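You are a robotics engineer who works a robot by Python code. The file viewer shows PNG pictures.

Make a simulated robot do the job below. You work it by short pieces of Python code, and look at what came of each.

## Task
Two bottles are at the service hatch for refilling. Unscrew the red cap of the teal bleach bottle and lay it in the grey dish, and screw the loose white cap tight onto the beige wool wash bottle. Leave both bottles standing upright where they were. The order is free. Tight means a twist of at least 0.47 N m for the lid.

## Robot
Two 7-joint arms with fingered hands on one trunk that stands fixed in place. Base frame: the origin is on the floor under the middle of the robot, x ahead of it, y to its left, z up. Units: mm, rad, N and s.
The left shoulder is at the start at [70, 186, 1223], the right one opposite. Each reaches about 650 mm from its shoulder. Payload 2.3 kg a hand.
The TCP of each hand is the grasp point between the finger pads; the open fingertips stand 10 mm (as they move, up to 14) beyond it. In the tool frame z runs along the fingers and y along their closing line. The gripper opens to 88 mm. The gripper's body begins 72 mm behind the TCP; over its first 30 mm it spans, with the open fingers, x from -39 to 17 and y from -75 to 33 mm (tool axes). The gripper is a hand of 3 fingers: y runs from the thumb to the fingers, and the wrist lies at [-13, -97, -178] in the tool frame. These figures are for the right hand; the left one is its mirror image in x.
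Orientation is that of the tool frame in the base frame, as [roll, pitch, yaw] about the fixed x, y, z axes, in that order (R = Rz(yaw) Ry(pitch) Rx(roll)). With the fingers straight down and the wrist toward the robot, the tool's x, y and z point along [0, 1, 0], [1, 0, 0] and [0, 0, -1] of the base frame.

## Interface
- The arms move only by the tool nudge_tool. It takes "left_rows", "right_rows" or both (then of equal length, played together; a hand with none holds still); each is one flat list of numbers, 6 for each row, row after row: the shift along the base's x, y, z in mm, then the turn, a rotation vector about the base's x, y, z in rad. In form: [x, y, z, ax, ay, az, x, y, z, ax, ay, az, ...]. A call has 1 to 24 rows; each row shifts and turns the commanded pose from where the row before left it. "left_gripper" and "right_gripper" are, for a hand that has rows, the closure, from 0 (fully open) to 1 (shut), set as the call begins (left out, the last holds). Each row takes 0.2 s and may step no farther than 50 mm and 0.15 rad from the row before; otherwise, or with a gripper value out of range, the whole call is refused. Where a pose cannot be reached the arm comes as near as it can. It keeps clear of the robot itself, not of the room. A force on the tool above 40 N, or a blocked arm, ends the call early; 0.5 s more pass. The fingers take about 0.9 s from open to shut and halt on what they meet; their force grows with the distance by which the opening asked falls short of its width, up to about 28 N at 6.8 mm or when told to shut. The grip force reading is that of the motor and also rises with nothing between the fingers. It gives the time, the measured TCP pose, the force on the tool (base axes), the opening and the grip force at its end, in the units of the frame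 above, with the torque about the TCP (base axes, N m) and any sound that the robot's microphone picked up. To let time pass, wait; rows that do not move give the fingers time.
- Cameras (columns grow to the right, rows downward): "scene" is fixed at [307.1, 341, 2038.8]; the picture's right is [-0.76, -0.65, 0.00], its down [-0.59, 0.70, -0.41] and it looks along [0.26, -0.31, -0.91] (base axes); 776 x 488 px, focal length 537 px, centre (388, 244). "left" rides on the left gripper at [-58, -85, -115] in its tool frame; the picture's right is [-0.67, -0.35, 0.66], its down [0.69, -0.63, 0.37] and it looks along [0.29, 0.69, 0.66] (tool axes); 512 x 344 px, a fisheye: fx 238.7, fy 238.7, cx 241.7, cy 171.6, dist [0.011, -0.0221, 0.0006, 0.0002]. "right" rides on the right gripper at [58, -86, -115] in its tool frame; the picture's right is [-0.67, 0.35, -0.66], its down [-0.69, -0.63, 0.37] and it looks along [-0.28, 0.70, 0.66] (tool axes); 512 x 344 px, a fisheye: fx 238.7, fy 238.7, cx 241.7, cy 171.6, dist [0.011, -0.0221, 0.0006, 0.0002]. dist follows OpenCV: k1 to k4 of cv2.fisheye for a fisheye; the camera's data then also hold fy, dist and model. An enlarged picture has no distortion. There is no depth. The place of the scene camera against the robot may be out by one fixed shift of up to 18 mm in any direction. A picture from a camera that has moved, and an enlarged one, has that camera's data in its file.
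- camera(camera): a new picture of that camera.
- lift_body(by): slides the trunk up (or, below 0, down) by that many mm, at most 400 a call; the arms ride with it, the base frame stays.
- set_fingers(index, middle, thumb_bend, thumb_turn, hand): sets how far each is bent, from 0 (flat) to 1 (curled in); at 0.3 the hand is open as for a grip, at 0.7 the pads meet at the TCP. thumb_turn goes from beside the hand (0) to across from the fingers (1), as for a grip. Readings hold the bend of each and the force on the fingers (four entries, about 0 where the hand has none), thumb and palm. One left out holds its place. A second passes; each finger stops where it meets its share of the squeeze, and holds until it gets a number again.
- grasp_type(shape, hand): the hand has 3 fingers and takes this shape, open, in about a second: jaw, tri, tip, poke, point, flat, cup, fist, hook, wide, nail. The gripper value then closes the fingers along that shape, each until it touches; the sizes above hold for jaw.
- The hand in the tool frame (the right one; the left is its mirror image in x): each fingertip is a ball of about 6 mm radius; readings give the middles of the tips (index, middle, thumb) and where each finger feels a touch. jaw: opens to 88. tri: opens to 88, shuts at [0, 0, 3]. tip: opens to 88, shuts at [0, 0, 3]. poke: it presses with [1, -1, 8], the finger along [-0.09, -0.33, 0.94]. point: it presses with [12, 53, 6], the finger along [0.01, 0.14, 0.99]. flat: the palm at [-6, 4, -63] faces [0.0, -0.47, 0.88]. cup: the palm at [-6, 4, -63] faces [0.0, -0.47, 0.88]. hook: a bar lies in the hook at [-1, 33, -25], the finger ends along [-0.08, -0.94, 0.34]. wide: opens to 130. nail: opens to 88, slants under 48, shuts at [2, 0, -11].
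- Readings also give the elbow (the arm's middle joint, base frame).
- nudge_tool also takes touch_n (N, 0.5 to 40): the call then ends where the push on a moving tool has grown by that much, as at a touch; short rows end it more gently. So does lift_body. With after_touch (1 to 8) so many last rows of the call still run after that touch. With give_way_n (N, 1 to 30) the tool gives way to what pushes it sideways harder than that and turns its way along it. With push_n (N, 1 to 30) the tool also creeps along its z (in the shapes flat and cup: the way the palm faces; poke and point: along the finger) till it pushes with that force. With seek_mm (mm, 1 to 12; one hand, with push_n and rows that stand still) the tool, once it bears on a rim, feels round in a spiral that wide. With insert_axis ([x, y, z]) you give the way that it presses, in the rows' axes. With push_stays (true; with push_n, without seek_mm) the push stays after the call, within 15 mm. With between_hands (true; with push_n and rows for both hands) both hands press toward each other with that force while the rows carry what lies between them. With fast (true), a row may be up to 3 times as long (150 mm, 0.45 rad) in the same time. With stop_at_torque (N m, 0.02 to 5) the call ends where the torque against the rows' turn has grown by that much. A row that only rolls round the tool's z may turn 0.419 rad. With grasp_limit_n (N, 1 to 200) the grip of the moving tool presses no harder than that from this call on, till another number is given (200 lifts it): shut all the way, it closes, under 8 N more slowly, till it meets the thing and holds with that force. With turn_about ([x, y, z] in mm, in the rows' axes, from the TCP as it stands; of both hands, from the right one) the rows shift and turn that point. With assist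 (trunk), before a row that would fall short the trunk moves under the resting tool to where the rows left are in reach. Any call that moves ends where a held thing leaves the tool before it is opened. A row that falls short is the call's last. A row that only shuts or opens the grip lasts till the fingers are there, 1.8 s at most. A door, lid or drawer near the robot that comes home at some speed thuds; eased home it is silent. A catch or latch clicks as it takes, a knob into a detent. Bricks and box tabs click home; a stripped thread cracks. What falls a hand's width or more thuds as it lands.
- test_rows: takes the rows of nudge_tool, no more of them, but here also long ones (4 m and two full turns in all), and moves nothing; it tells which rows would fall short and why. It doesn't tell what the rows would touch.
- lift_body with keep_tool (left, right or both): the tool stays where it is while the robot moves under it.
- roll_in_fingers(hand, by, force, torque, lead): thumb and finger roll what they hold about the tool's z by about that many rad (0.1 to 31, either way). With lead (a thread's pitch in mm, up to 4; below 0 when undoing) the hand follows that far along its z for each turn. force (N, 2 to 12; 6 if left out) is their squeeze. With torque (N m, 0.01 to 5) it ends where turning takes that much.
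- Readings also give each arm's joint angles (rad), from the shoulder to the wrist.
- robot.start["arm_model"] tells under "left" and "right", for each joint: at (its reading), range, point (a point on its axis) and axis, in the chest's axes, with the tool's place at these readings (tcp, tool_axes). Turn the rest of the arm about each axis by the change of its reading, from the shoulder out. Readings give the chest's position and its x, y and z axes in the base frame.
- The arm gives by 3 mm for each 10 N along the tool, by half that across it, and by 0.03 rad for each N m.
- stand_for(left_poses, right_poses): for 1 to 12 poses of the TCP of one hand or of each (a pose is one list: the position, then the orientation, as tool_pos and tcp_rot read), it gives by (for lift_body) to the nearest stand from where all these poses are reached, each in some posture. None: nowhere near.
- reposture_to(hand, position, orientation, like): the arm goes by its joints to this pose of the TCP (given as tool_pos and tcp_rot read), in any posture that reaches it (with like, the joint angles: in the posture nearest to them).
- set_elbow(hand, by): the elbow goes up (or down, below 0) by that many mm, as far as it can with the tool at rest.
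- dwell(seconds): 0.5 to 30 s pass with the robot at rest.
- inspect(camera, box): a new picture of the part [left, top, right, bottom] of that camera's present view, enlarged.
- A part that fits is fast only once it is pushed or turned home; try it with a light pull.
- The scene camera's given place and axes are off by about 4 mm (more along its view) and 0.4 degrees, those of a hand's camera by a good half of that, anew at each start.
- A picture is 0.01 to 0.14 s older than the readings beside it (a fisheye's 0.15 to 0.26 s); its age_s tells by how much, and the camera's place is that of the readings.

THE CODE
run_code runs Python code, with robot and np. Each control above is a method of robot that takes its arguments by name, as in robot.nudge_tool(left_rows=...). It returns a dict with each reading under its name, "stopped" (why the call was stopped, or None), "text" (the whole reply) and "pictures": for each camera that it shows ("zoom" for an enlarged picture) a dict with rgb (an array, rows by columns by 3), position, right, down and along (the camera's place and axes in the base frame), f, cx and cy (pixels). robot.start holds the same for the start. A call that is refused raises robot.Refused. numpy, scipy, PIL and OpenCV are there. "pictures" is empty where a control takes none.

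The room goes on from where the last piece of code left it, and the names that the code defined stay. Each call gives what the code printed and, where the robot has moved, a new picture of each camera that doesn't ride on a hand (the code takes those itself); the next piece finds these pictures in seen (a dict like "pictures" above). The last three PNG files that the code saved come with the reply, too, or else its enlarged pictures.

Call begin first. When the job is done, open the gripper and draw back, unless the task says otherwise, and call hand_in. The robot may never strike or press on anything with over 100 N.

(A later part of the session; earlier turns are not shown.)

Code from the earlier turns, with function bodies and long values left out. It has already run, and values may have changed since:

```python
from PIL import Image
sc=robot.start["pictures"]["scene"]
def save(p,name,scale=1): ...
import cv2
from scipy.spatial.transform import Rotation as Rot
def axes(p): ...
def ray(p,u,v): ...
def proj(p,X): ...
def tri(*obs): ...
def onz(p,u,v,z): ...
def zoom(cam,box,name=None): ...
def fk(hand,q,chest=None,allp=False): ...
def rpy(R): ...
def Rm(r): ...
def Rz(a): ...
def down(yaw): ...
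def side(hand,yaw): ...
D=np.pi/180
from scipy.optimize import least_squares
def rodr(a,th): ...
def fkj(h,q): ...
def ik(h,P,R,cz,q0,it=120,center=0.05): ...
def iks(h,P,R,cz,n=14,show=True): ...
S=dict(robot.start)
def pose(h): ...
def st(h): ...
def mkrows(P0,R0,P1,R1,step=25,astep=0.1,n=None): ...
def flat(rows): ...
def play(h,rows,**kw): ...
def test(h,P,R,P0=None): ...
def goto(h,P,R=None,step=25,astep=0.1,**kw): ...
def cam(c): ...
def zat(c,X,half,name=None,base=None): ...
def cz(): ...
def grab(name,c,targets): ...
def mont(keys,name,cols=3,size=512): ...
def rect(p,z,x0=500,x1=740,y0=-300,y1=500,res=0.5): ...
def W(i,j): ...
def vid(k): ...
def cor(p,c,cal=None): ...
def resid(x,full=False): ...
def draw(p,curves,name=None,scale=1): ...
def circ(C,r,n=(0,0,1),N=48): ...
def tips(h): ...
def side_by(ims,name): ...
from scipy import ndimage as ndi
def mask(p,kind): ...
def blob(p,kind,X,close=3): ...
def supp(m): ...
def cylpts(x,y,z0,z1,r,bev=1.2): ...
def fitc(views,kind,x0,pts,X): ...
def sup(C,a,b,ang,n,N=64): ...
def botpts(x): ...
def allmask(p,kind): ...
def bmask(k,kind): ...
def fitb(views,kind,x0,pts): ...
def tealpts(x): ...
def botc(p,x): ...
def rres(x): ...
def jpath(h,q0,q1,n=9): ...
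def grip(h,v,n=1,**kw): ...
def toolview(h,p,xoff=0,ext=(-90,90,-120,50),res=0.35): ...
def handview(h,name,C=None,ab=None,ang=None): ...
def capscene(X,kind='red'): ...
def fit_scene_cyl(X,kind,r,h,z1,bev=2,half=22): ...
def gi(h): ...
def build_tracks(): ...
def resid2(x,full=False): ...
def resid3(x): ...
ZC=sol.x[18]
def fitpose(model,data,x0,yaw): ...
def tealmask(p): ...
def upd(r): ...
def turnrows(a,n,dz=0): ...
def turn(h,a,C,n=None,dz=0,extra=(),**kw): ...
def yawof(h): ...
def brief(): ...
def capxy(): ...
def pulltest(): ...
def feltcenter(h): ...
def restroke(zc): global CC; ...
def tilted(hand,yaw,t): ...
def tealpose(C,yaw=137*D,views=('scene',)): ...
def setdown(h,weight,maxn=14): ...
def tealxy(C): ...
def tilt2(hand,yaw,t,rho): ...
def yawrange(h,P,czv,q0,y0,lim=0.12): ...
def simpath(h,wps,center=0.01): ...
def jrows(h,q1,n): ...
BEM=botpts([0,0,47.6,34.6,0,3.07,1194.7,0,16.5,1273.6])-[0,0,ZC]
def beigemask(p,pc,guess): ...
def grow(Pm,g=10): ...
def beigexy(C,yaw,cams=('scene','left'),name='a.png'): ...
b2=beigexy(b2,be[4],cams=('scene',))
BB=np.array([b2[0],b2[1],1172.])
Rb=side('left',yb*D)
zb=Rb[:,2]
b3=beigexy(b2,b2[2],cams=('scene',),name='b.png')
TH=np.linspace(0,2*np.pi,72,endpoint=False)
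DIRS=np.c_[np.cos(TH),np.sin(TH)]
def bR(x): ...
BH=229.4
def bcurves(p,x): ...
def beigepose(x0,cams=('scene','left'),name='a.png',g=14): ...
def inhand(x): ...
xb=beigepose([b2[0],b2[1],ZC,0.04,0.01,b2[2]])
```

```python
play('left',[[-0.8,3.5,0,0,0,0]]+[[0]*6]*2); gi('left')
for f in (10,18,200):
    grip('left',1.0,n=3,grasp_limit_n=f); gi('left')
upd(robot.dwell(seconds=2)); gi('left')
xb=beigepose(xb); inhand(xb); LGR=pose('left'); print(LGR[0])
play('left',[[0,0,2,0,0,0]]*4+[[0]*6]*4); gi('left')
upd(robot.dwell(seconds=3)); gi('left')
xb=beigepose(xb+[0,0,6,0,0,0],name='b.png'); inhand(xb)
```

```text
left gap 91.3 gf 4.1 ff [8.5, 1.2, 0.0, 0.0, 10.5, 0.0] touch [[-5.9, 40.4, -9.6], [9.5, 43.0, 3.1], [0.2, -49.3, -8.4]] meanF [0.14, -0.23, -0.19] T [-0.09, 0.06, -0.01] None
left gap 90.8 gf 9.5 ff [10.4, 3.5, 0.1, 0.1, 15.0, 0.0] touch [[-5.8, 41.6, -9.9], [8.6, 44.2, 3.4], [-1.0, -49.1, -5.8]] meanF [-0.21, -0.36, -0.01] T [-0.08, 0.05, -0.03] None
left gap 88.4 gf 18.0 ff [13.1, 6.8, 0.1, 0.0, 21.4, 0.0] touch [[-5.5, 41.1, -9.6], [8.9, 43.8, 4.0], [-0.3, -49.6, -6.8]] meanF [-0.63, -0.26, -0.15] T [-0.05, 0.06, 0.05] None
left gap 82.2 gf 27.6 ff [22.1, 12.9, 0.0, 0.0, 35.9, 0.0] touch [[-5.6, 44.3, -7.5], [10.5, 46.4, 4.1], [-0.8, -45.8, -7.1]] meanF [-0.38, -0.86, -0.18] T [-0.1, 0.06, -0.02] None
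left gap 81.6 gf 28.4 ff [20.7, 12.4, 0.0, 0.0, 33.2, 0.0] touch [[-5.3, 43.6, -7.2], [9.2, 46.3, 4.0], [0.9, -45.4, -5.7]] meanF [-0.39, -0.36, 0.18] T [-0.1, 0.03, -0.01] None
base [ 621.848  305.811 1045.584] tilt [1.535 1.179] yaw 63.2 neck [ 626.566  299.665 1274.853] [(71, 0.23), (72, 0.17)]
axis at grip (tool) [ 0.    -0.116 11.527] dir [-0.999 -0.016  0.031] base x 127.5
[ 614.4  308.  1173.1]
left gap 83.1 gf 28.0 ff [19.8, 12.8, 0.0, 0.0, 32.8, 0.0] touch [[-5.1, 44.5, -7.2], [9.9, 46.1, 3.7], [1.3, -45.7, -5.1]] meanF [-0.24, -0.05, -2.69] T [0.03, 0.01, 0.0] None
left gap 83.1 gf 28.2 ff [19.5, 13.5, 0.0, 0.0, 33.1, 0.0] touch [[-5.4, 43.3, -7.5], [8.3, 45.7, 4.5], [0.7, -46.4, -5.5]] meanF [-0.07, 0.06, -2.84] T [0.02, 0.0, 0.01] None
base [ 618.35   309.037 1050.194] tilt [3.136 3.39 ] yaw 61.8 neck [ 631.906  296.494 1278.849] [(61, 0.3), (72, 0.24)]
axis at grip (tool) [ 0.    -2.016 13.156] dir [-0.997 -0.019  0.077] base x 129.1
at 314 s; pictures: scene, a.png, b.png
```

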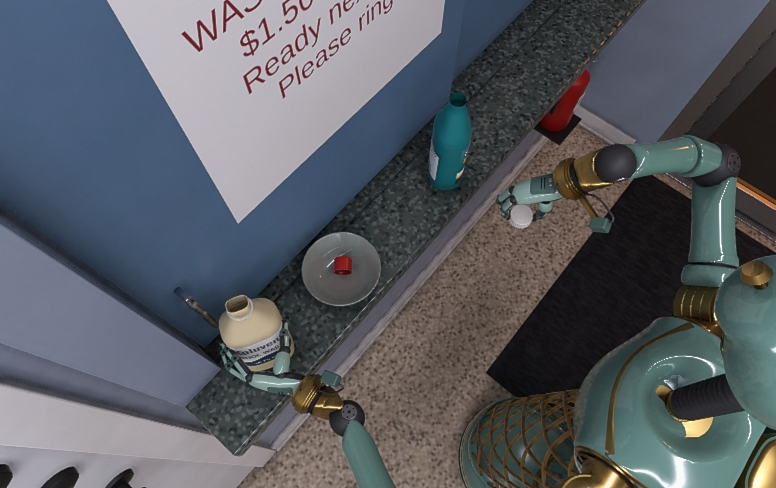

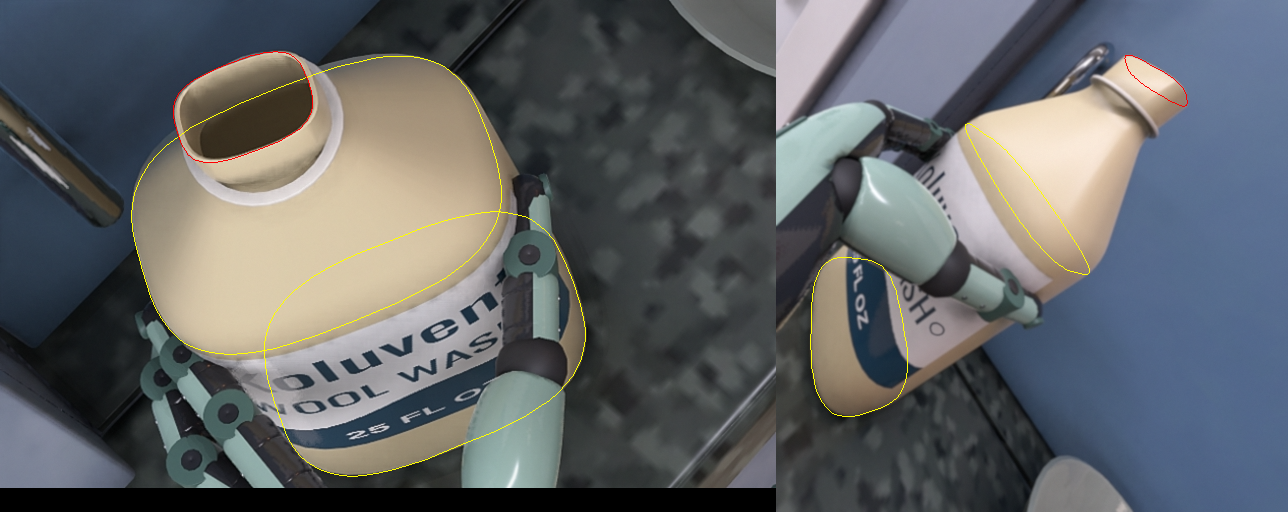

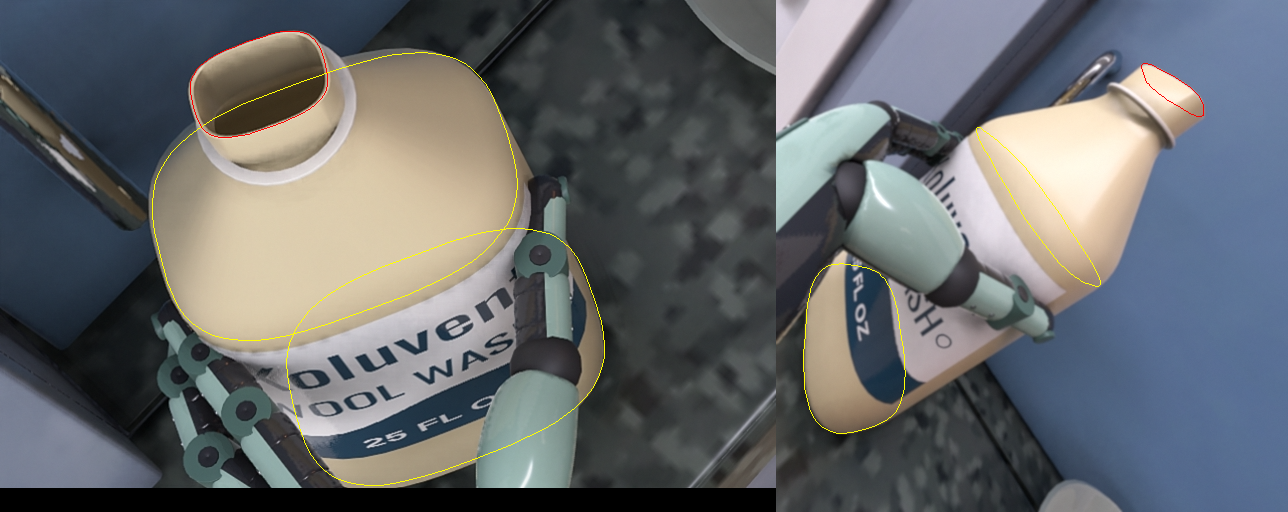

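```python
def move_bottle(xb,base,yaw,frac=1.0):
    # left-hand pose that puts the held bottle upright at base / yaw
    P,R=pose('left'); Rb_=bR(xb); Rt=bR(np.r_[0,0,0,xb[3]*(1-frac),xb[4]*(1-frac),xb[5]]); Rt=Rz(yaw-xb[5])@Rt; M=Rt@Rb_.T
    return np.array(base)+M@(P-xb[:3]),M@R
def predict(xb,old):
    P,R=pose('left');M=R@old[1].T;Rn=M@bR(xb);a=Rn[:,2];w=np.cross([0,0,1],a);w*=np.arcsin(np.linalg.norm(w))/max(np.linalg.norm(w),1e-9)
    Y=Rot.from_rotvec(w).as_matrix().T@Rn
    return np.r_[P+M@(xb[:3]-old[0]),w[:2],np.arctan2(Y[1,0],Y[0,0])]
old=pose('left')
P1,R1=move_bottle(xb,[612,300,ZC+9],62*D,0.8)
P2,R2=move_bottle(xb,[602,278,ZC+9],114*D,0.8)
print(P1,P2,R2[:,2]); print(test('left',P2,R2))
simpath('left',[(P2,R2)])
q,e,pts=ik('left',[600,283,1170],side('left',-66*D),cz(),S['left_joint angles']);print('thin',q,e)
```

```text
[ 602.925  306.577 1181.871] [ 591.23   274.898 1181.871] [0.914 0.402 0.061]
every row is in reach
left fingertips at the last pose, as now bent (base frame): [[572.0, 319.0, 1187.0], [574.0, 320.0, 1174.0], [611.0, 227.0, 1183.0]]
[ 1.492  0.961  1.445  1.501 -0.208  0.864  0.264] 0.0 [ 222.  361. 1206.] [ 411.  273. 1165.]
[ 1.489  0.872  1.445  1.529 -0.154  1.129  0.229] 0.0 [ 237.  347. 1204.] [ 415.  237. 1163.]
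[ 1.481  0.758  1.454  1.497 -0.116  1.36   0.21 ] 0.0 [ 254.  327. 1201.] [ 422.  203. 1162.]
[ 1.472  0.626  1.466  1.405 -0.086  1.55   0.201] 0.0 [ 271.  302. 1198.] [ 434.  171. 1161.]
[ 1.463  0.479  1.48   1.253 -0.062  1.694  0.197] 0.0 [ 286.  272. 1195.] [ 450.  141. 1160.]
[ 1.455  0.313  1.493  1.025 -0.042  1.784  0.196] 0.0 [ 297.  235. 1193.] [ 469.  115. 1160.]
thin [ 1.312  0.844  1.81   0.659 -0.017 -0.71  -0.161] 6.785307361735271e-06
at 314 s; pictures: scene
```

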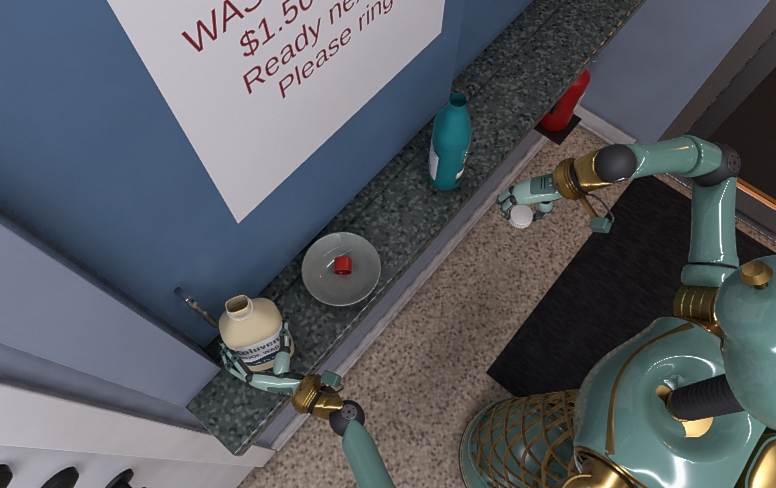

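```python
P2,R2=move_bottle(xb,[602,278,ZC+8],118*D,0.85)
goto('left',P1,R1,step=4,astep=0.02); gi('left')
goto('left',P2,R2,step=5,astep=0.05); gi('left'); st('left')
xb=beigepose(predict(xb,old)); inhand(xb)
```

```text
left err [-0.6 -1.5  0. ] 0.004
left gap 83.1 gf 28.3 ff [19.4, 13.7, 0.1, 0.0, 33.3, 0.0] touch [[-6.1, 44.8, -6.6], [8.7, 46.3, 4.2], [1.6, -46.0, -5.4]] meanF None T [0.04, 0.05, 0.0] None
left err [-0.7 -1.5 -0.4] 0.009
left gap 79.9 gf 27.8 ff [17.6, 13.3, 0.1, 0.0, 31.2, 0.1] touch [[-4.4, 43.6, -4.9], [10.1, 45.6, 4.4], [2.3, -48.3, -3.6]] meanF None T [-0.01, 0.04, -0.01] None
left P [ 590.3  272.5 1180.4] z [0.887 0.457 0.066] y [-0.457  0.889 -0.015] F [-0.3, 0.3, -2.4] T [-0.01, 0.04, -0.01] gap 79.9 gf 27.8 ff [17.6, 13.3, 0.1, 0.0, 31.2, 0.1] q [1.403, 0.26, 1.587, 0.948, -0.134, 1.82, 0.168] stop None
base [ 595.972  274.307 1050.809] tilt [-1.157  3.637] yaw 115.9 neck [ 610.524  278.935 1279.7  ] [(70, 0.25), (72, 2.32)]
axis at grip (tool) [ 0.    -2.443 14.494] dir [-0.991 -0.026  0.132] base x 129.7
at 321 s; pictures: scene, a.png
```

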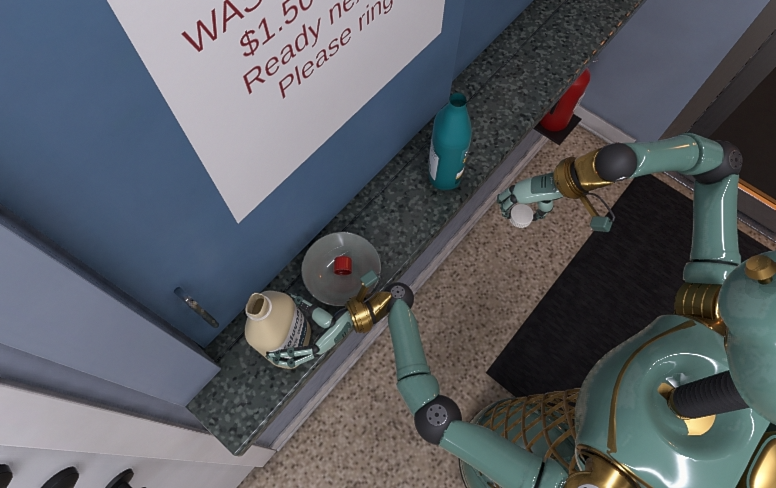

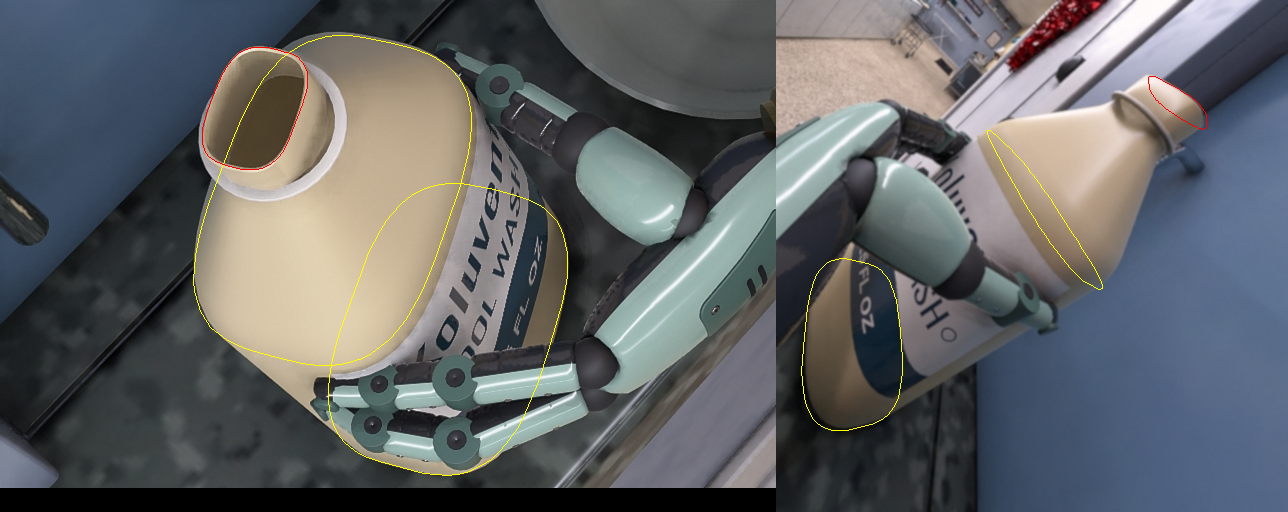

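```python
P3,R3=move_bottle(xb,[601,277,ZC+5],116*D,0.9)
goto('left',P3,R3,step=3,astep=0.02)
for i in range(10):
    play('left',[[0,0,-1.5,0,0,0]]+[[0]*6]*3); print(S['left_tool_pos'],S['left_mean force'],S['left_ft_torque'])
    if S['left_mean force'][2]>-0.5: break
grip('left',1.0,n=3,grasp_limit_n=4); gi('left')
P,R=pose('left')
grip('left',0.16,n=2); gi('left')
play('left',[list(-3*R[:,2])+[0,0,0]]*2); grip('left',0.0,n=2); gi('left')
zh=np.r_[R[:2,2],0];zh/=np.linalg.norm(zh)
play('left',[list(-8*zh)+[0,0,0]]*5); gi('left')
b4=beigexy([603,278],116*D,cams=('scene',))
```

```text
left err [-0.3  0.2 -0. ] 0.002
[586.8, 273.4, 1177.5] [0.07, 0.11, -2.78] [0.02, 0.0, 0.0]
[587.4, 273.3, 1176.1] [0.04, -0.06, -2.67] [-0.07, 0.06, -0.03]
[587.9, 273.5, 1173.6] [0.19, -0.11, -2.69] [-0.01, 0.01, 0.02]
[587.6, 272.5, 1173.4] [-0.6, -0.04, -1.12] [-0.01, 0.07, 0.0]
[586.1, 273.1, 1172.3] [-1.02, -0.43, 1.3] [-0.03, 0.06, 0.01]
left gap 91.0 gf 4.3 ff [4.2, 2.7, 0.0, 0.1, 5.5, 0.0] touch [[-4.9, 42.4, -5.3], [9.1, 43.9, 4.6], [-0.1, -47.1, -3.0]] meanF [-0.75, -0.18, 1.15] T [0.12, 0.04, 0.02] None
left gap 103.4 gf 0.1 ff [0.1, 0.0, 0.0, 0.0, 0.1, 0.0] touch None meanF [-0.11, 0.05, 0.04] T [0.01, 0.01, 0.04] None
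left gap 129.7 gf 0.0 ff [0.1, 0.0, 0.1, 0.1, 0.0, 0.0] touch None meanF [0.25, 0.1, -0.01] T [0.01, 0.02, 0.0] None
left gap 129.7 gf 0.0 ff [0.0, 0.1, 0.0, 0.0, 0.0, 0.0] touch None meanF None T [0.0, -0.02, -0.03] None
beige [600.047 276.384] 115.69337681906794 [0.14]
at 337 s; pictures: scene, a.png
```

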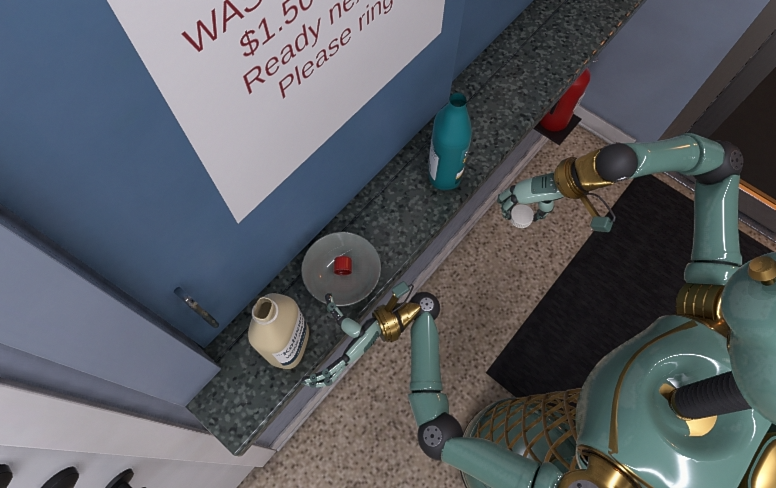

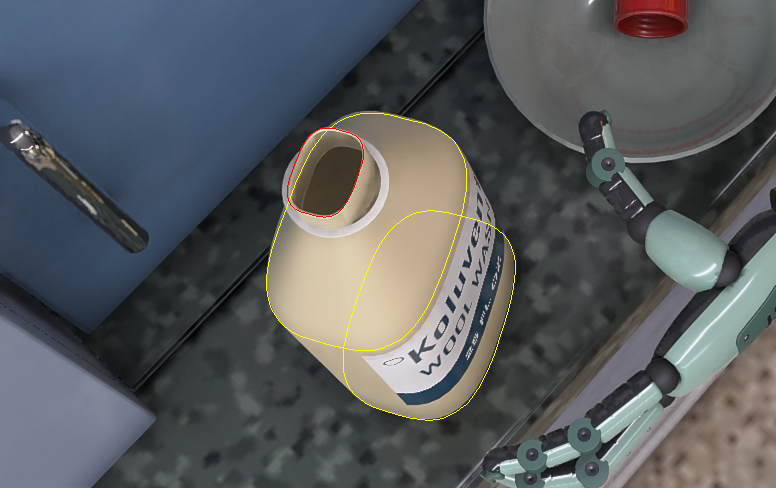

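```python
BB=np.array([b4[0],b4[1],1171.])
for y in (24,0,-20,-40,-59):
    Rb=side('left',y*D); goto('left',BB-62*Rb[:,2],Rb,step=15,astep=0.08)
zb=Rb[:,2]; st('left')
grip('left',0.2); gi('left')
b5=beigexy(b4,b4[2],cams=('scene',),name='b.png')
if np.linalg.norm(b5[:2]-b4[:2])<3:
    goto('left',BB-9*zb,Rb,step=5,touch_n=2); st('left'); gi('left')
    handview('left','a.png',BB,(47.6,34.6),b4[2])
```

```text
left err [0.3 0.6 0.9] 0.008
left err [-0.5  0.1  0.3] 0.006
left err [ 1.2 -1.4 -0.1] 0.006
left err [-0.4  1.5  0.1] 0.002
left err [ 0.4 -0.3  0.2] 0.003
left P [ 568.5  329.2 1171.2] z [ 0.517 -0.856 -0.003] y [0.856 0.517 0.001] F [0.4, 0.4, -0.5] T [-0.03, 0.01, 0.03] gap 129.7 gf 0.1 ff [0.0, 0.1, 0.0, 0.0, 0.0, 0.0] q [0.887, 1.025, 2.473, 1.025, -0.534, -0.557, 0.11] stop None
left gap 103.9 gf 0.1 ff [0.0, 0.0, 0.0, 0.0, 0.0, 0.0] touch None meanF [-0.03, 0.15, -0.17] T [0.01, 0.03, -0.01] None
beige [600.105 276.352] 115.68662129198863 [0.13]
left err [ 1.8 -0.2 -0.3] 0.003
left P [ 597.2  283.9 1170.7] z [ 0.517 -0.856 -0.003] y [0.856 0.517 0.001] F [-0.6, -0.5, -0.2] T [-0.02, 0.02, 0.0] gap 105.5 gf 0.2 ff [0.1, 0.0, 0.1, 0.1, 0.1, 0.0] q [1.07, 0.965, 2.169, 1.052, -0.344, -0.384, 0.014] stop None
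left gap 105.5 gf 0.2 ff [0.1, 0.0, 0.1, 0.1, 0.1, 0.0] touch None meanF None T [-0.02, 0.02, 0.0] None
at 351 s; pictures: scene, b.png, a.png
```

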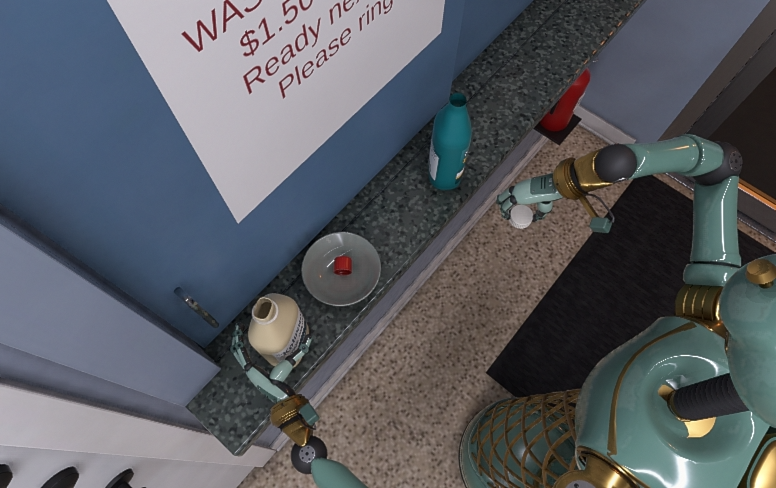

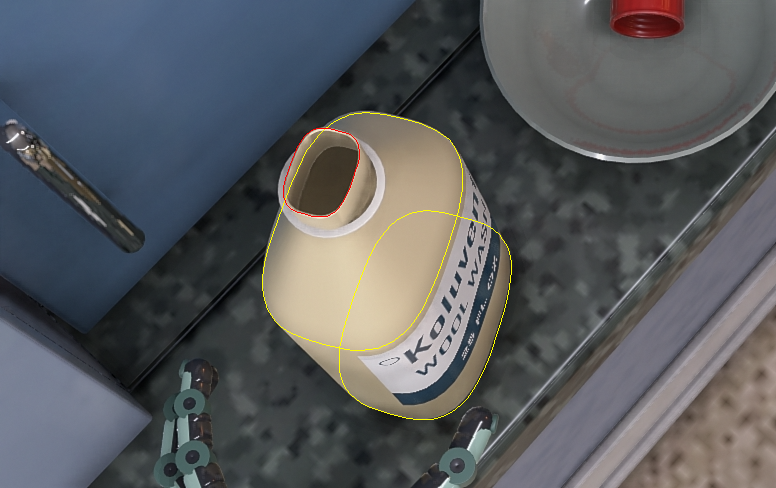

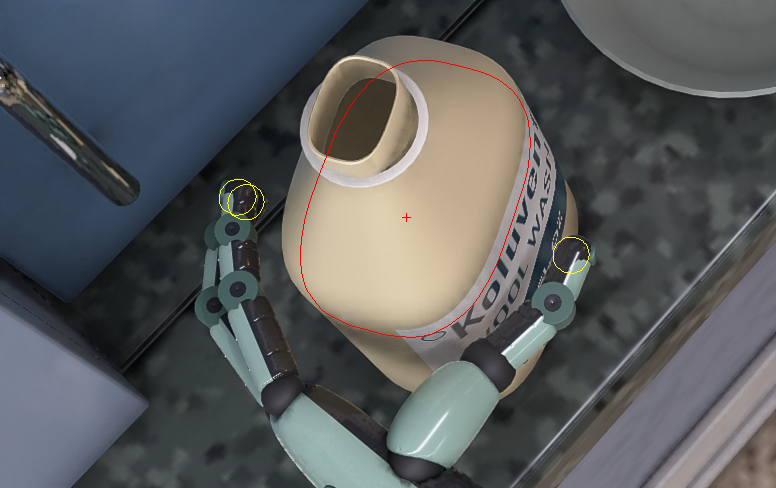

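```python
for v in (0.3,0.37,0.42):
    grip('left',v,n=2); gi('left')
    if 'left_touch' in S: break
grip('left',1.0,n=3,grasp_limit_n=4); gi('left')
xb=beigepose([b4[0],b4[1],ZC,0,0,b4[2]],name='b.png'); inhand(xb)
handview('left','a.png',BB,(47.6,34.6),b4[2]);
```

```text
left gap 90.1 gf 0.0 ff [0.0, 0.1, 0.1, 0.0, 0.1, 0.1] touch None meanF [-0.05, -0.23, -0.08] T [0.01, 0.03, 0.01] None
left gap 79.8 gf 0.1 ff [0.2, 0.0, 0.0, 0.0, 0.0, 0.0] touch None meanF [0.05, 0.17, 0.12] T [0.01, 0.04, -0.01] None
left gap 78.4 gf 4.1 ff [0.1, 0.0, 0.0, 0.1, 0.1, 0.0] touch None meanF [-0.15, 0.03, -0.14] T [0.02, 0.0, 0.02] None
left gap 71.8 gf 3.9 ff [0.7, 0.8, 0.1, 0.0, 1.0, 0.0] touch [[-5.1, 32.8, 3.4], [9.1, 33.3, 2.7], [0.4, -35.1, 4.6]] meanF [-0.24, -0.08, -0.01] T [0.04, 0.0, 0.02] stopped in row 3 (left hand): the held thing left the tool; the commanded pose is now the measured one
base [ 599.834  276.824 1043.54 ] tilt [ 0.505 -0.023] yaw 114.2 neck [ 599.743  274.801 1272.931] [(68, 0.33), (72, 0.34)]
axis at grip (tool) [ 0.    -1.644  9.276] dir [-1.    -0.004  0.005] base x 126.5
at 356 s; pictures: scene, b.png, a.png
```

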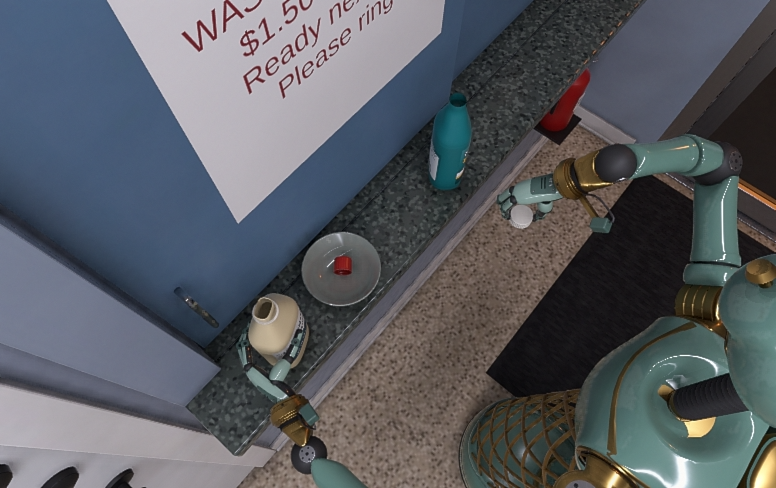

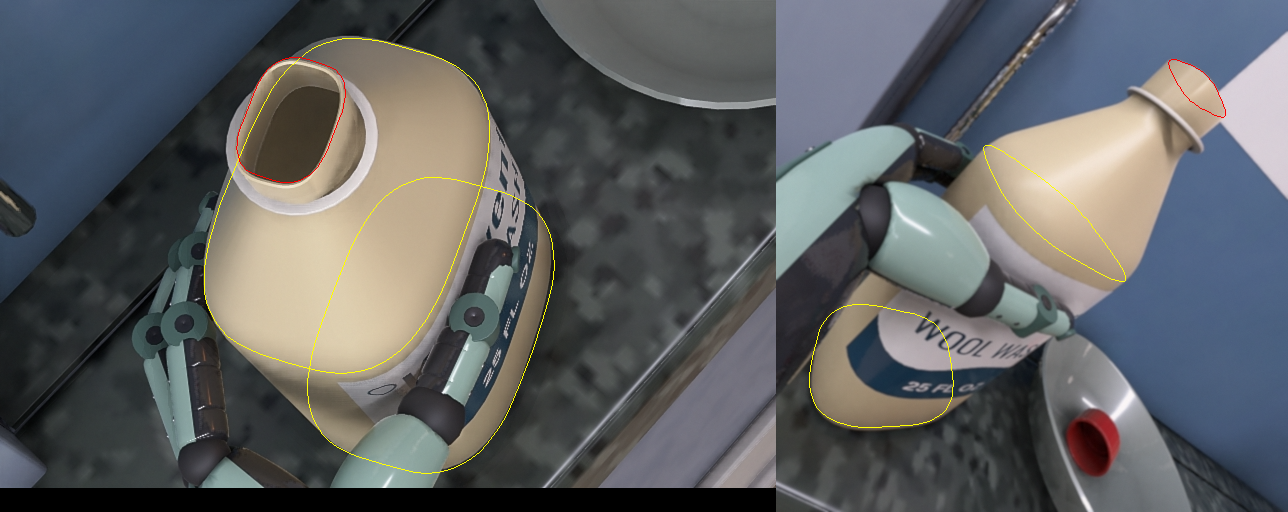

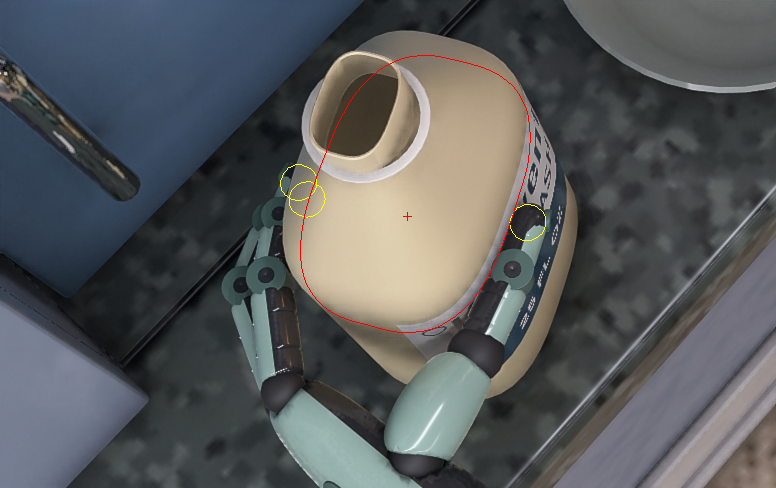

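```python
grip('left',0.36,n=2); gi('left')
play('left',[list(2*zb-0.6*Rb[:,1])+[0,0,0]]*2+[[0]*6]*2); gi('left')
for f in (4,4,10,200):
    grip('left',1.0,n=3,grasp_limit_n=f); gi('left')
upd(robot.dwell(seconds=1.5)); gi('left')
xb=beigepose(xb,name='b.png'); inhand(xb); LGR=pose('left'); print(LGR[0])
play('left',[[0,0,2,0,0,0]]*4+[[0]*6]*4); gi('left')
xb=beigepose(xb+[0,0,7,0,0,0],name='b.png'); inhand(xb)
upd(robot.dwell(seconds=10)); gi('left')
xb=beigepose(xb,name='b.png'); inhand(xb)
```

```text
left gap 83.9 gf 0.1 ff [0.1, 0.0, 0.0, 0.0, 0.0, 0.1] touch None meanF [0.16, -0.27, -0.06] T [0.0, -0.02, 0.01] None
left gap 83.9 gf 0.1 ff [0.7, 0.0, 0.0, 0.0, 0.1, 0.0] touch [[-6.1, 34.1, -18.4], None, None] meanF [0.07, 0.6, -0.19] T [0.01, 0.01, 0.04] None
left gap 76.9 gf 4.0 ff [4.9, 0.4, 0.1, 0.0, 5.0, 0.1] touch [[-5.6, 32.7, -18.1], [9.5, 32.0, 3.0], [-2.3, -32.2, -24.0]] meanF [0.25, 0.58, 0.07] T [-0.01, 0.02, -0.04] None
left gap 76.9 gf 3.7 ff [4.6, 0.4, 0.0, 0.0, 4.8, 0.1] touch [[-6.4, 33.4, -17.0], [8.7, 32.0, 2.5], [-2.7, -32.3, -24.1]] meanF [0.59, 0.59, 0.09] T [0.03, 0.0, 0.04] None
left gap 75.5 gf 10.3 ff [7.5, 2.6, 0.0, 0.1, 9.6, 0.1] touch [[-5.7, 33.1, -16.4], [8.9, 32.0, 3.2], [-1.9, -31.2, -23.8]] meanF [0.52, 0.47, 0.07] T [-0.01, -0.02, -0.03] None
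left gap 73.6 gf 27.4 ff [27.3, 6.4, 0.0, 0.0, 32.0, 0.0] touch [[-5.8, 31.6, -16.7], [9.3, 31.1, 3.9], [0.3, -38.9, 1.9]] meanF [0.52, 0.43, 0.67] T [-0.02, -0.06, 0.0] None
left gap 73.5 gf 27.9 ff [25.1, 6.4, 0.0, 0.1, 29.8, 0.0] touch [[-5.7, 31.0, -16.9], [8.8, 31.1, 3.0], [0.6, -38.6, 2.0]] meanF [0.71, 1.11, 1.87] T [0.01, -0.02, 0.0] None
base [ 601.126  275.842 1044.935] tilt [ 1.08  -1.693] yaw 114.2 neck [ 594.35   271.518 1274.195] [(65, 0.28), (72, 0.21)]
axis at grip (tool) [ 0.    -3.978  6.141] dir [-0.999 -0.034 -0.004] base x 124.8
[ 597.7  280.8 1169.8]
left gap 73.5 gf 27.8 ff [25.3, 6.1, 0.0, 0.1, 31.2, 0.0] touch [[-5.9, 30.8, -17.0], [10.0, 30.9, 2.6], [0.7, -37.7, 1.5]] meanF [-0.29, 0.38, -2.83] T [0.01, -0.04, 0.0] None
base [ 598.446  278.591 1051.67 ] tilt [ 2.366 -0.696] yaw 114.3 neck [ 595.659  269.121 1280.858] [(65, 0.16), (72, 0.1)]
axis at grip (tool) [ 0.    -3.921  4.646] dir [-0.999 -0.031  0.024] base x 125.6
left gap 73.6 gf 28.2 ff [22.8, 7.1, 0.1, 0.1, 29.6, 0.1] touch [[-6.4, 32.1, -17.4], [10.6, 31.1, 3.6], [-0.5, -37.5, 2.1]] meanF [-0.07, -0.02, -2.74] T [0.01, -0.02, 0.05] None
base [ 598.434  277.389 1052.438] tilt [ 1.887 -0.365] yaw 114.3 neck [ 596.973  269.836 1281.709] [(65, 0.27), (72, 0.24)]
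axis at grip (tool) [ 0.    -3.273  5.34 ] dir [-1.    -0.022  0.02 ] base x 126.0
at 375 s; pictures: scene, b.png
```

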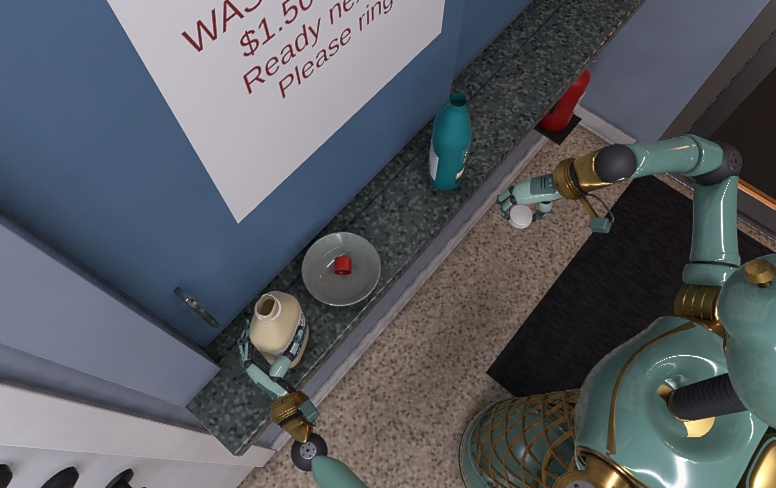

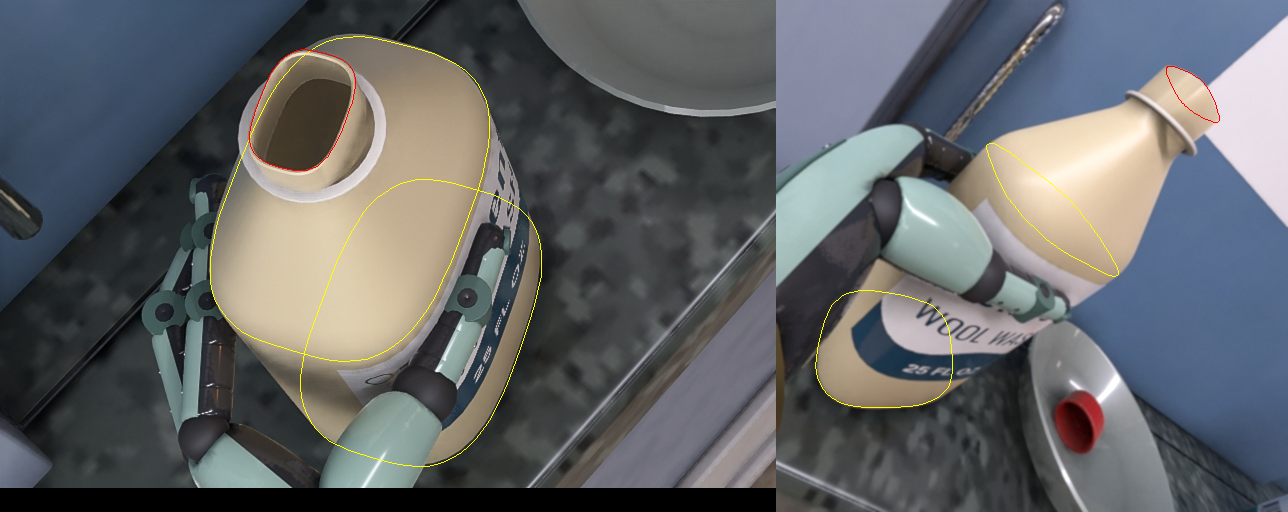

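```python
old=pose('left')
r=upd(robot.lift_body(by=45)); st('left'); st('right'); print(S['chest position'])
xb=predict(xb,old); old=pose('left')
NECK=np.array([400.,-30,1175])
Pa,Ra=move_bottle(xb,[490,220,1080],114*D)
Pb_,Rb2=move_bottle(xb,NECK-[0,0,BH],112*D)
simpath('left',[(Pa,Ra),(Pb_,Rb2)])
goto('left',Pa,Ra,step=10); gi('left')
print(test('left',Pb_,Rb2))
```

```text
left P [ 596.7  279.3 1222.3] z [ 0.514 -0.858 -0.006] y [ 0.858  0.514 -0.001] F [-0.3, 0.3, -3.0] T [0.0, -0.03, -0.01] gap 73.6 gf 28.5 ff [22.6, 7.0, 0.0, 0.1, 29.3, 0.0] q [1.122, 0.983, 2.11, 1.08, -0.342, -0.356, 0.051] stop None
right P [ 403.9 -139.1 1245.4] z [-0.005 -0.004 -1.   ] y [ 0.868  0.496 -0.007] F [0.5, -0.7, -0.7] T [0.04, 0.01, -0.01] gap 28.5 gf 16.5 ff [10.7, 7.1, 0.0, 0.0, 15.6, 0.1] q [2.162, 0.942, 1.541, 1.892, -1.389, -1.307, 0.49] stop None
[6.9, 2.5, 1266.7]
[ 1.044  1.053  2.129  1.241 -0.296 -0.271  0.034] 0.0 [ 192.  376. 1213.] [ 405.  373. 1208.]
[ 0.952  1.124  2.179  1.403 -0.247 -0.188  0.   ] 0.0 [ 176.  385. 1211.] [ 387.  365. 1204.]
[ 0.831  1.181  2.267  1.547 -0.2   -0.116 -0.044] 0.0 [ 160.  391. 1209.] [ 369.  356. 1201.]
[ 0.675  1.221  2.399  1.678 -0.165 -0.052 -0.087] 0.0 [ 145.  396. 1205.] [ 351.  347. 1198.]
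[ 0.485  1.245  2.565  1.799 -0.157  0.004 -0.112] 0.0 [ 130.  399. 1201.] [ 334.  338. 1195.]
[-0.799  2.566  2.566  1.99  -0.988  1.367  1.787] 159.8 [ 219.  321. 1383.] [ 256.  379. 1182.]
[-0.834  2.566  2.566  2.178 -0.905  1.429  1.564] 211.3 [ 223.  321. 1377.] [ 225.  351. 1167.]
[-0.894  2.566  2.566  2.347 -0.826  1.506  1.341] 270.4 [ 229.  321. 1368.] [ 193.  326. 1159.]
[-0.969  2.566  2.566  2.503 -0.754  1.591  1.112] 337.2 [ 237.  321. 1356.] [ 163.  303. 1158.]
[-1.067  2.566  2.566  2.513 -0.739  1.679  0.927] 399.7 [ 245.  321. 1340.] [ 150.  301. 1151.]
[-1.152  2.566  2.566  2.513 -0.739  1.744  0.744] 465.0 [ 250.  321. 1325.] [ 140.  301. 1145.]
[-1.152  2.566  2.566  2.513 -0.722  1.774  0.543] 534.6 [ 250.  321. 1325.] [ 140.  301. 1145.]
left err [-0.1  0.2 -0. ] 0.004
left gap 74.1 gf 28.0 ff [21.5, 8.1, 0.0, 0.0, 29.4, 0.1] touch [[-5.8, 31.7, -15.2], [10.0, 32.0, 4.0], [0.8, -36.0, 2.1]] meanF None T [0.03, 0.0, -0.01] None
every row is in reach
left fingertips at the last pose, as now bent (base frame): [[439.0, -8.0, 1076.0], [434.0, -11.0, 1062.0], [368.0, -46.0, 1073.0]]
at 381 s; pictures: scene
```

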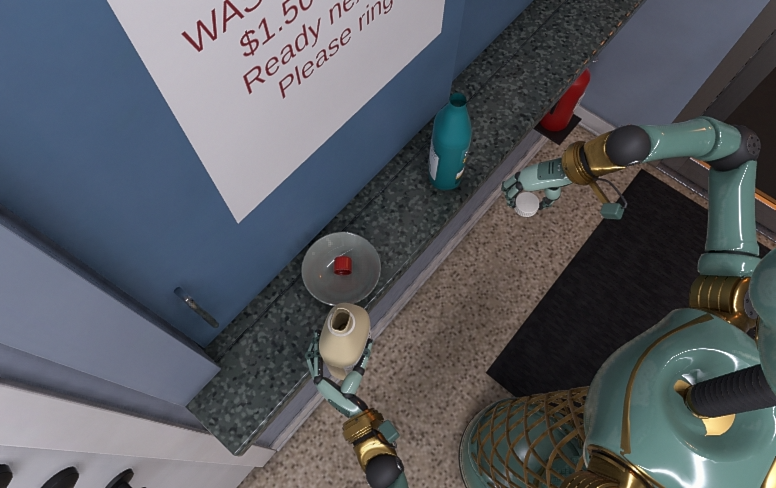

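```python
st('left')
goto('left',[430,120,1150],Rb2,step=10); st('left')
goto('left',Pb_,Rb2,step=10); st('left'); gi('left'); print(S['left_elbow'])
xb=predict(xb,old); old=pose('left'); print(xb)
save(cam('left'),'b.png',1.5); save(cam('right'),'c.png',1.5)
zat('scene',NECK-[0,0,60],90,'a.png');
```

```text
left P [ 490.   226.5 1205.9] z [ 0.509 -0.861  0.017] y [ 0.861  0.509 -0.019] F [-0.1, -0.6, -2.5] T [0.03, 0.0, -0.01] gap 74.1 gf 28.0 ff [21.5, 8.1, 0.0, 0.0, 29.4, 0.1] q [1.941, 1.384, 0.815, 1.927, 1.85, -0.419, -1.874] stop None
left err [1.9 0.1 2. ] 0.009
left P [ 431.9  120.1 1152. ] z [ 0.483 -0.875  0.027] y [ 0.876  0.482 -0.019] F [0.5, 0.4, -3.4] T [0.02, 0.01, 0.01] gap 74.0 gf 27.8 ff [20.4, 7.9, 0.0, 0.0, 28.1, 0.0] q [1.691, 1.103, 0.707, 2.255, 2.187, -1.016, -2.374] stop None
left err [-2.6 -1.1  0.1] 0.006
left P [ 397.7  -24.8 1071.6] z [ 0.479 -0.878  0.015] y [ 0.878  0.479 -0.024] F [0.1, 0.9, -3.4] T [0.04, 0.0, -0.04] gap 74.1 gf 28.9 ff [20.3, 7.7, 0.0, 0.1, 27.8, 0.0] q [1.206, 0.386, 0.885, 1.991, 2.368, -1.522, -2.592] stop None
left gap 74.1 gf 28.9 ff [20.3, 7.7, 0.0, 0.1, 27.8, 0.0] touch [[-5.3, 31.4, -16.1], [10.2, 32.0, 3.3], [-0.3, -36.9, 2.6]] meanF None T [0.04, 0.0, -0.04] None
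[268.6, 251.7, 1176.3]
[396.85  -30.548 945.653   0.004   0.004   1.955]
at 389 s; pictures: scene, b.png, c.png, a.png
```

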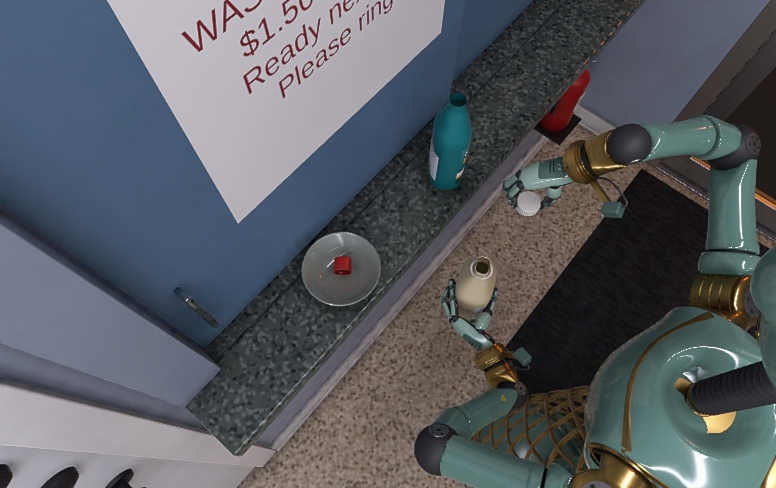

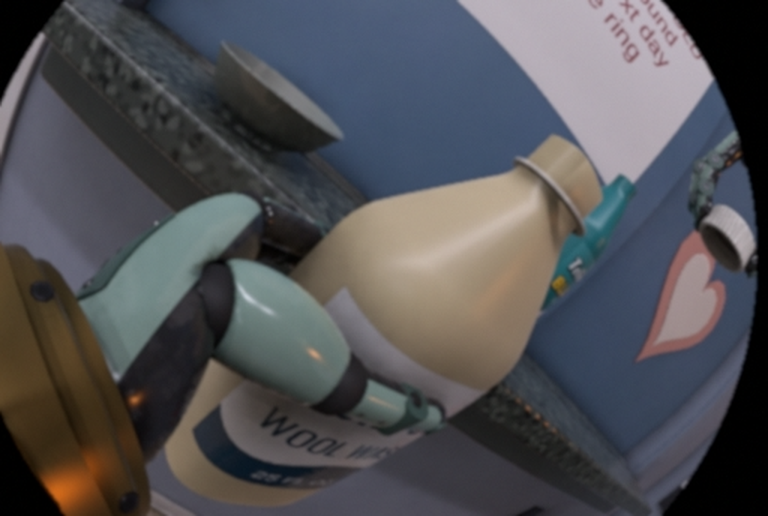

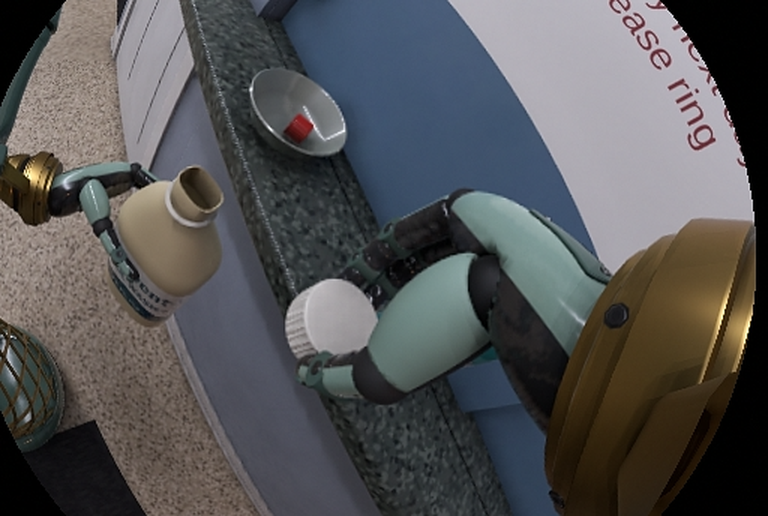

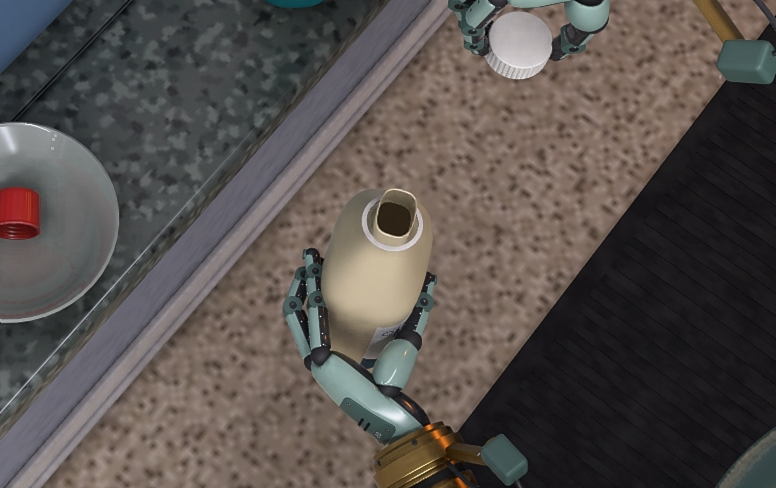

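```python
def beigemask(p,pc,guess):
    im=cv2.GaussianBlur(np.asarray(p['rgb']),(0,0),1.0).astype(float);R_,G,B=im[...,0],im[...,1],im[...,2]
    m=(G-B>0.75*(R_-G))&(G-B>0.07*G)&(R_>G)&(R_>45)&(B>0.5*R_)
    m=ndi.binary_opening(m,iterations=3);lab,n=ndi.label(m);s=ndi.sum(m,lab,range(1,n+1));m=np.isin(lab,1+np.nonzero(s>500)[0])
    hull=cv2.convexHull(proj(pc,guess).astype(np.int32)); hm=np.zeros(m.shape,np.uint8);cv2.fillConvexPoly(hm,hull,1)
    global LASTM; LASTM.append(Image.fromarray((np.asarray(p['rgb'])*(0.35+0.65*(m&(hm>0))[...,None])).astype(np.uint8)))
    return m&(hm>0)
LASTM=[]
xb=beigepose(xb,cams=('scene','left','right'),name='a.png',g=8); inhand(xb); side_by(LASTM,'b.png')
def ryaw():
    y=pose('right')[1][:,1];return np.arctan2(y[1],y[0])/D
goto('right',[398,-30,1225],down(30*D),step=15); st('right')
print(robot.test_rows(right_rows=flat(turnrows(90*D,12)))['text'])
print(robot.test_rows(right_rows=flat(turnrows(-90*D,12)))['text'])
```

```text
base [393.329 -32.504 944.017] tilt [0.373 2.131] yaw 114.0 neck [ 401.86   -33.997 1173.254] [(68, 0.98), (72, 0.68), (72, 0.68)]
axis at grip (tool) [ 0.    -3.756  7.678] dir [-0.999  0.006  0.038] base x 127.8
right err [ 0.7  2.8 -0.6] 0.004
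right P [ 398.7  -27.2 1224.4] z [ 0.001 -0.001 -1.   ] y [0.868 0.497 0.001] F [0.3, 0.1, 0.1] T [0.0, -0.05, 0.01] gap 29.3 gf 15.9 ff [10.8, 5.6, 0.0, 0.0, 15.2, 0.0] q [2.138, 0.552, 1.497, 1.894, -1.539, -1.203, 0.899] stop None
every row is in reach
right fingertips at the last pose, as now bent (base frame): [[383.0, -13.0, 1222.0], [396.0, -6.0, 1222.0], [410.0, -50.0, 1222.0]]
every row is in reach
right fingertips at the last pose, as now bent (base frame): [[413.0, -42.0, 1222.0], [400.0, -48.0, 1222.0], [386.0, -5.0, 1222.0]]
at 392 s; pictures: scene, a.png, b.png
```

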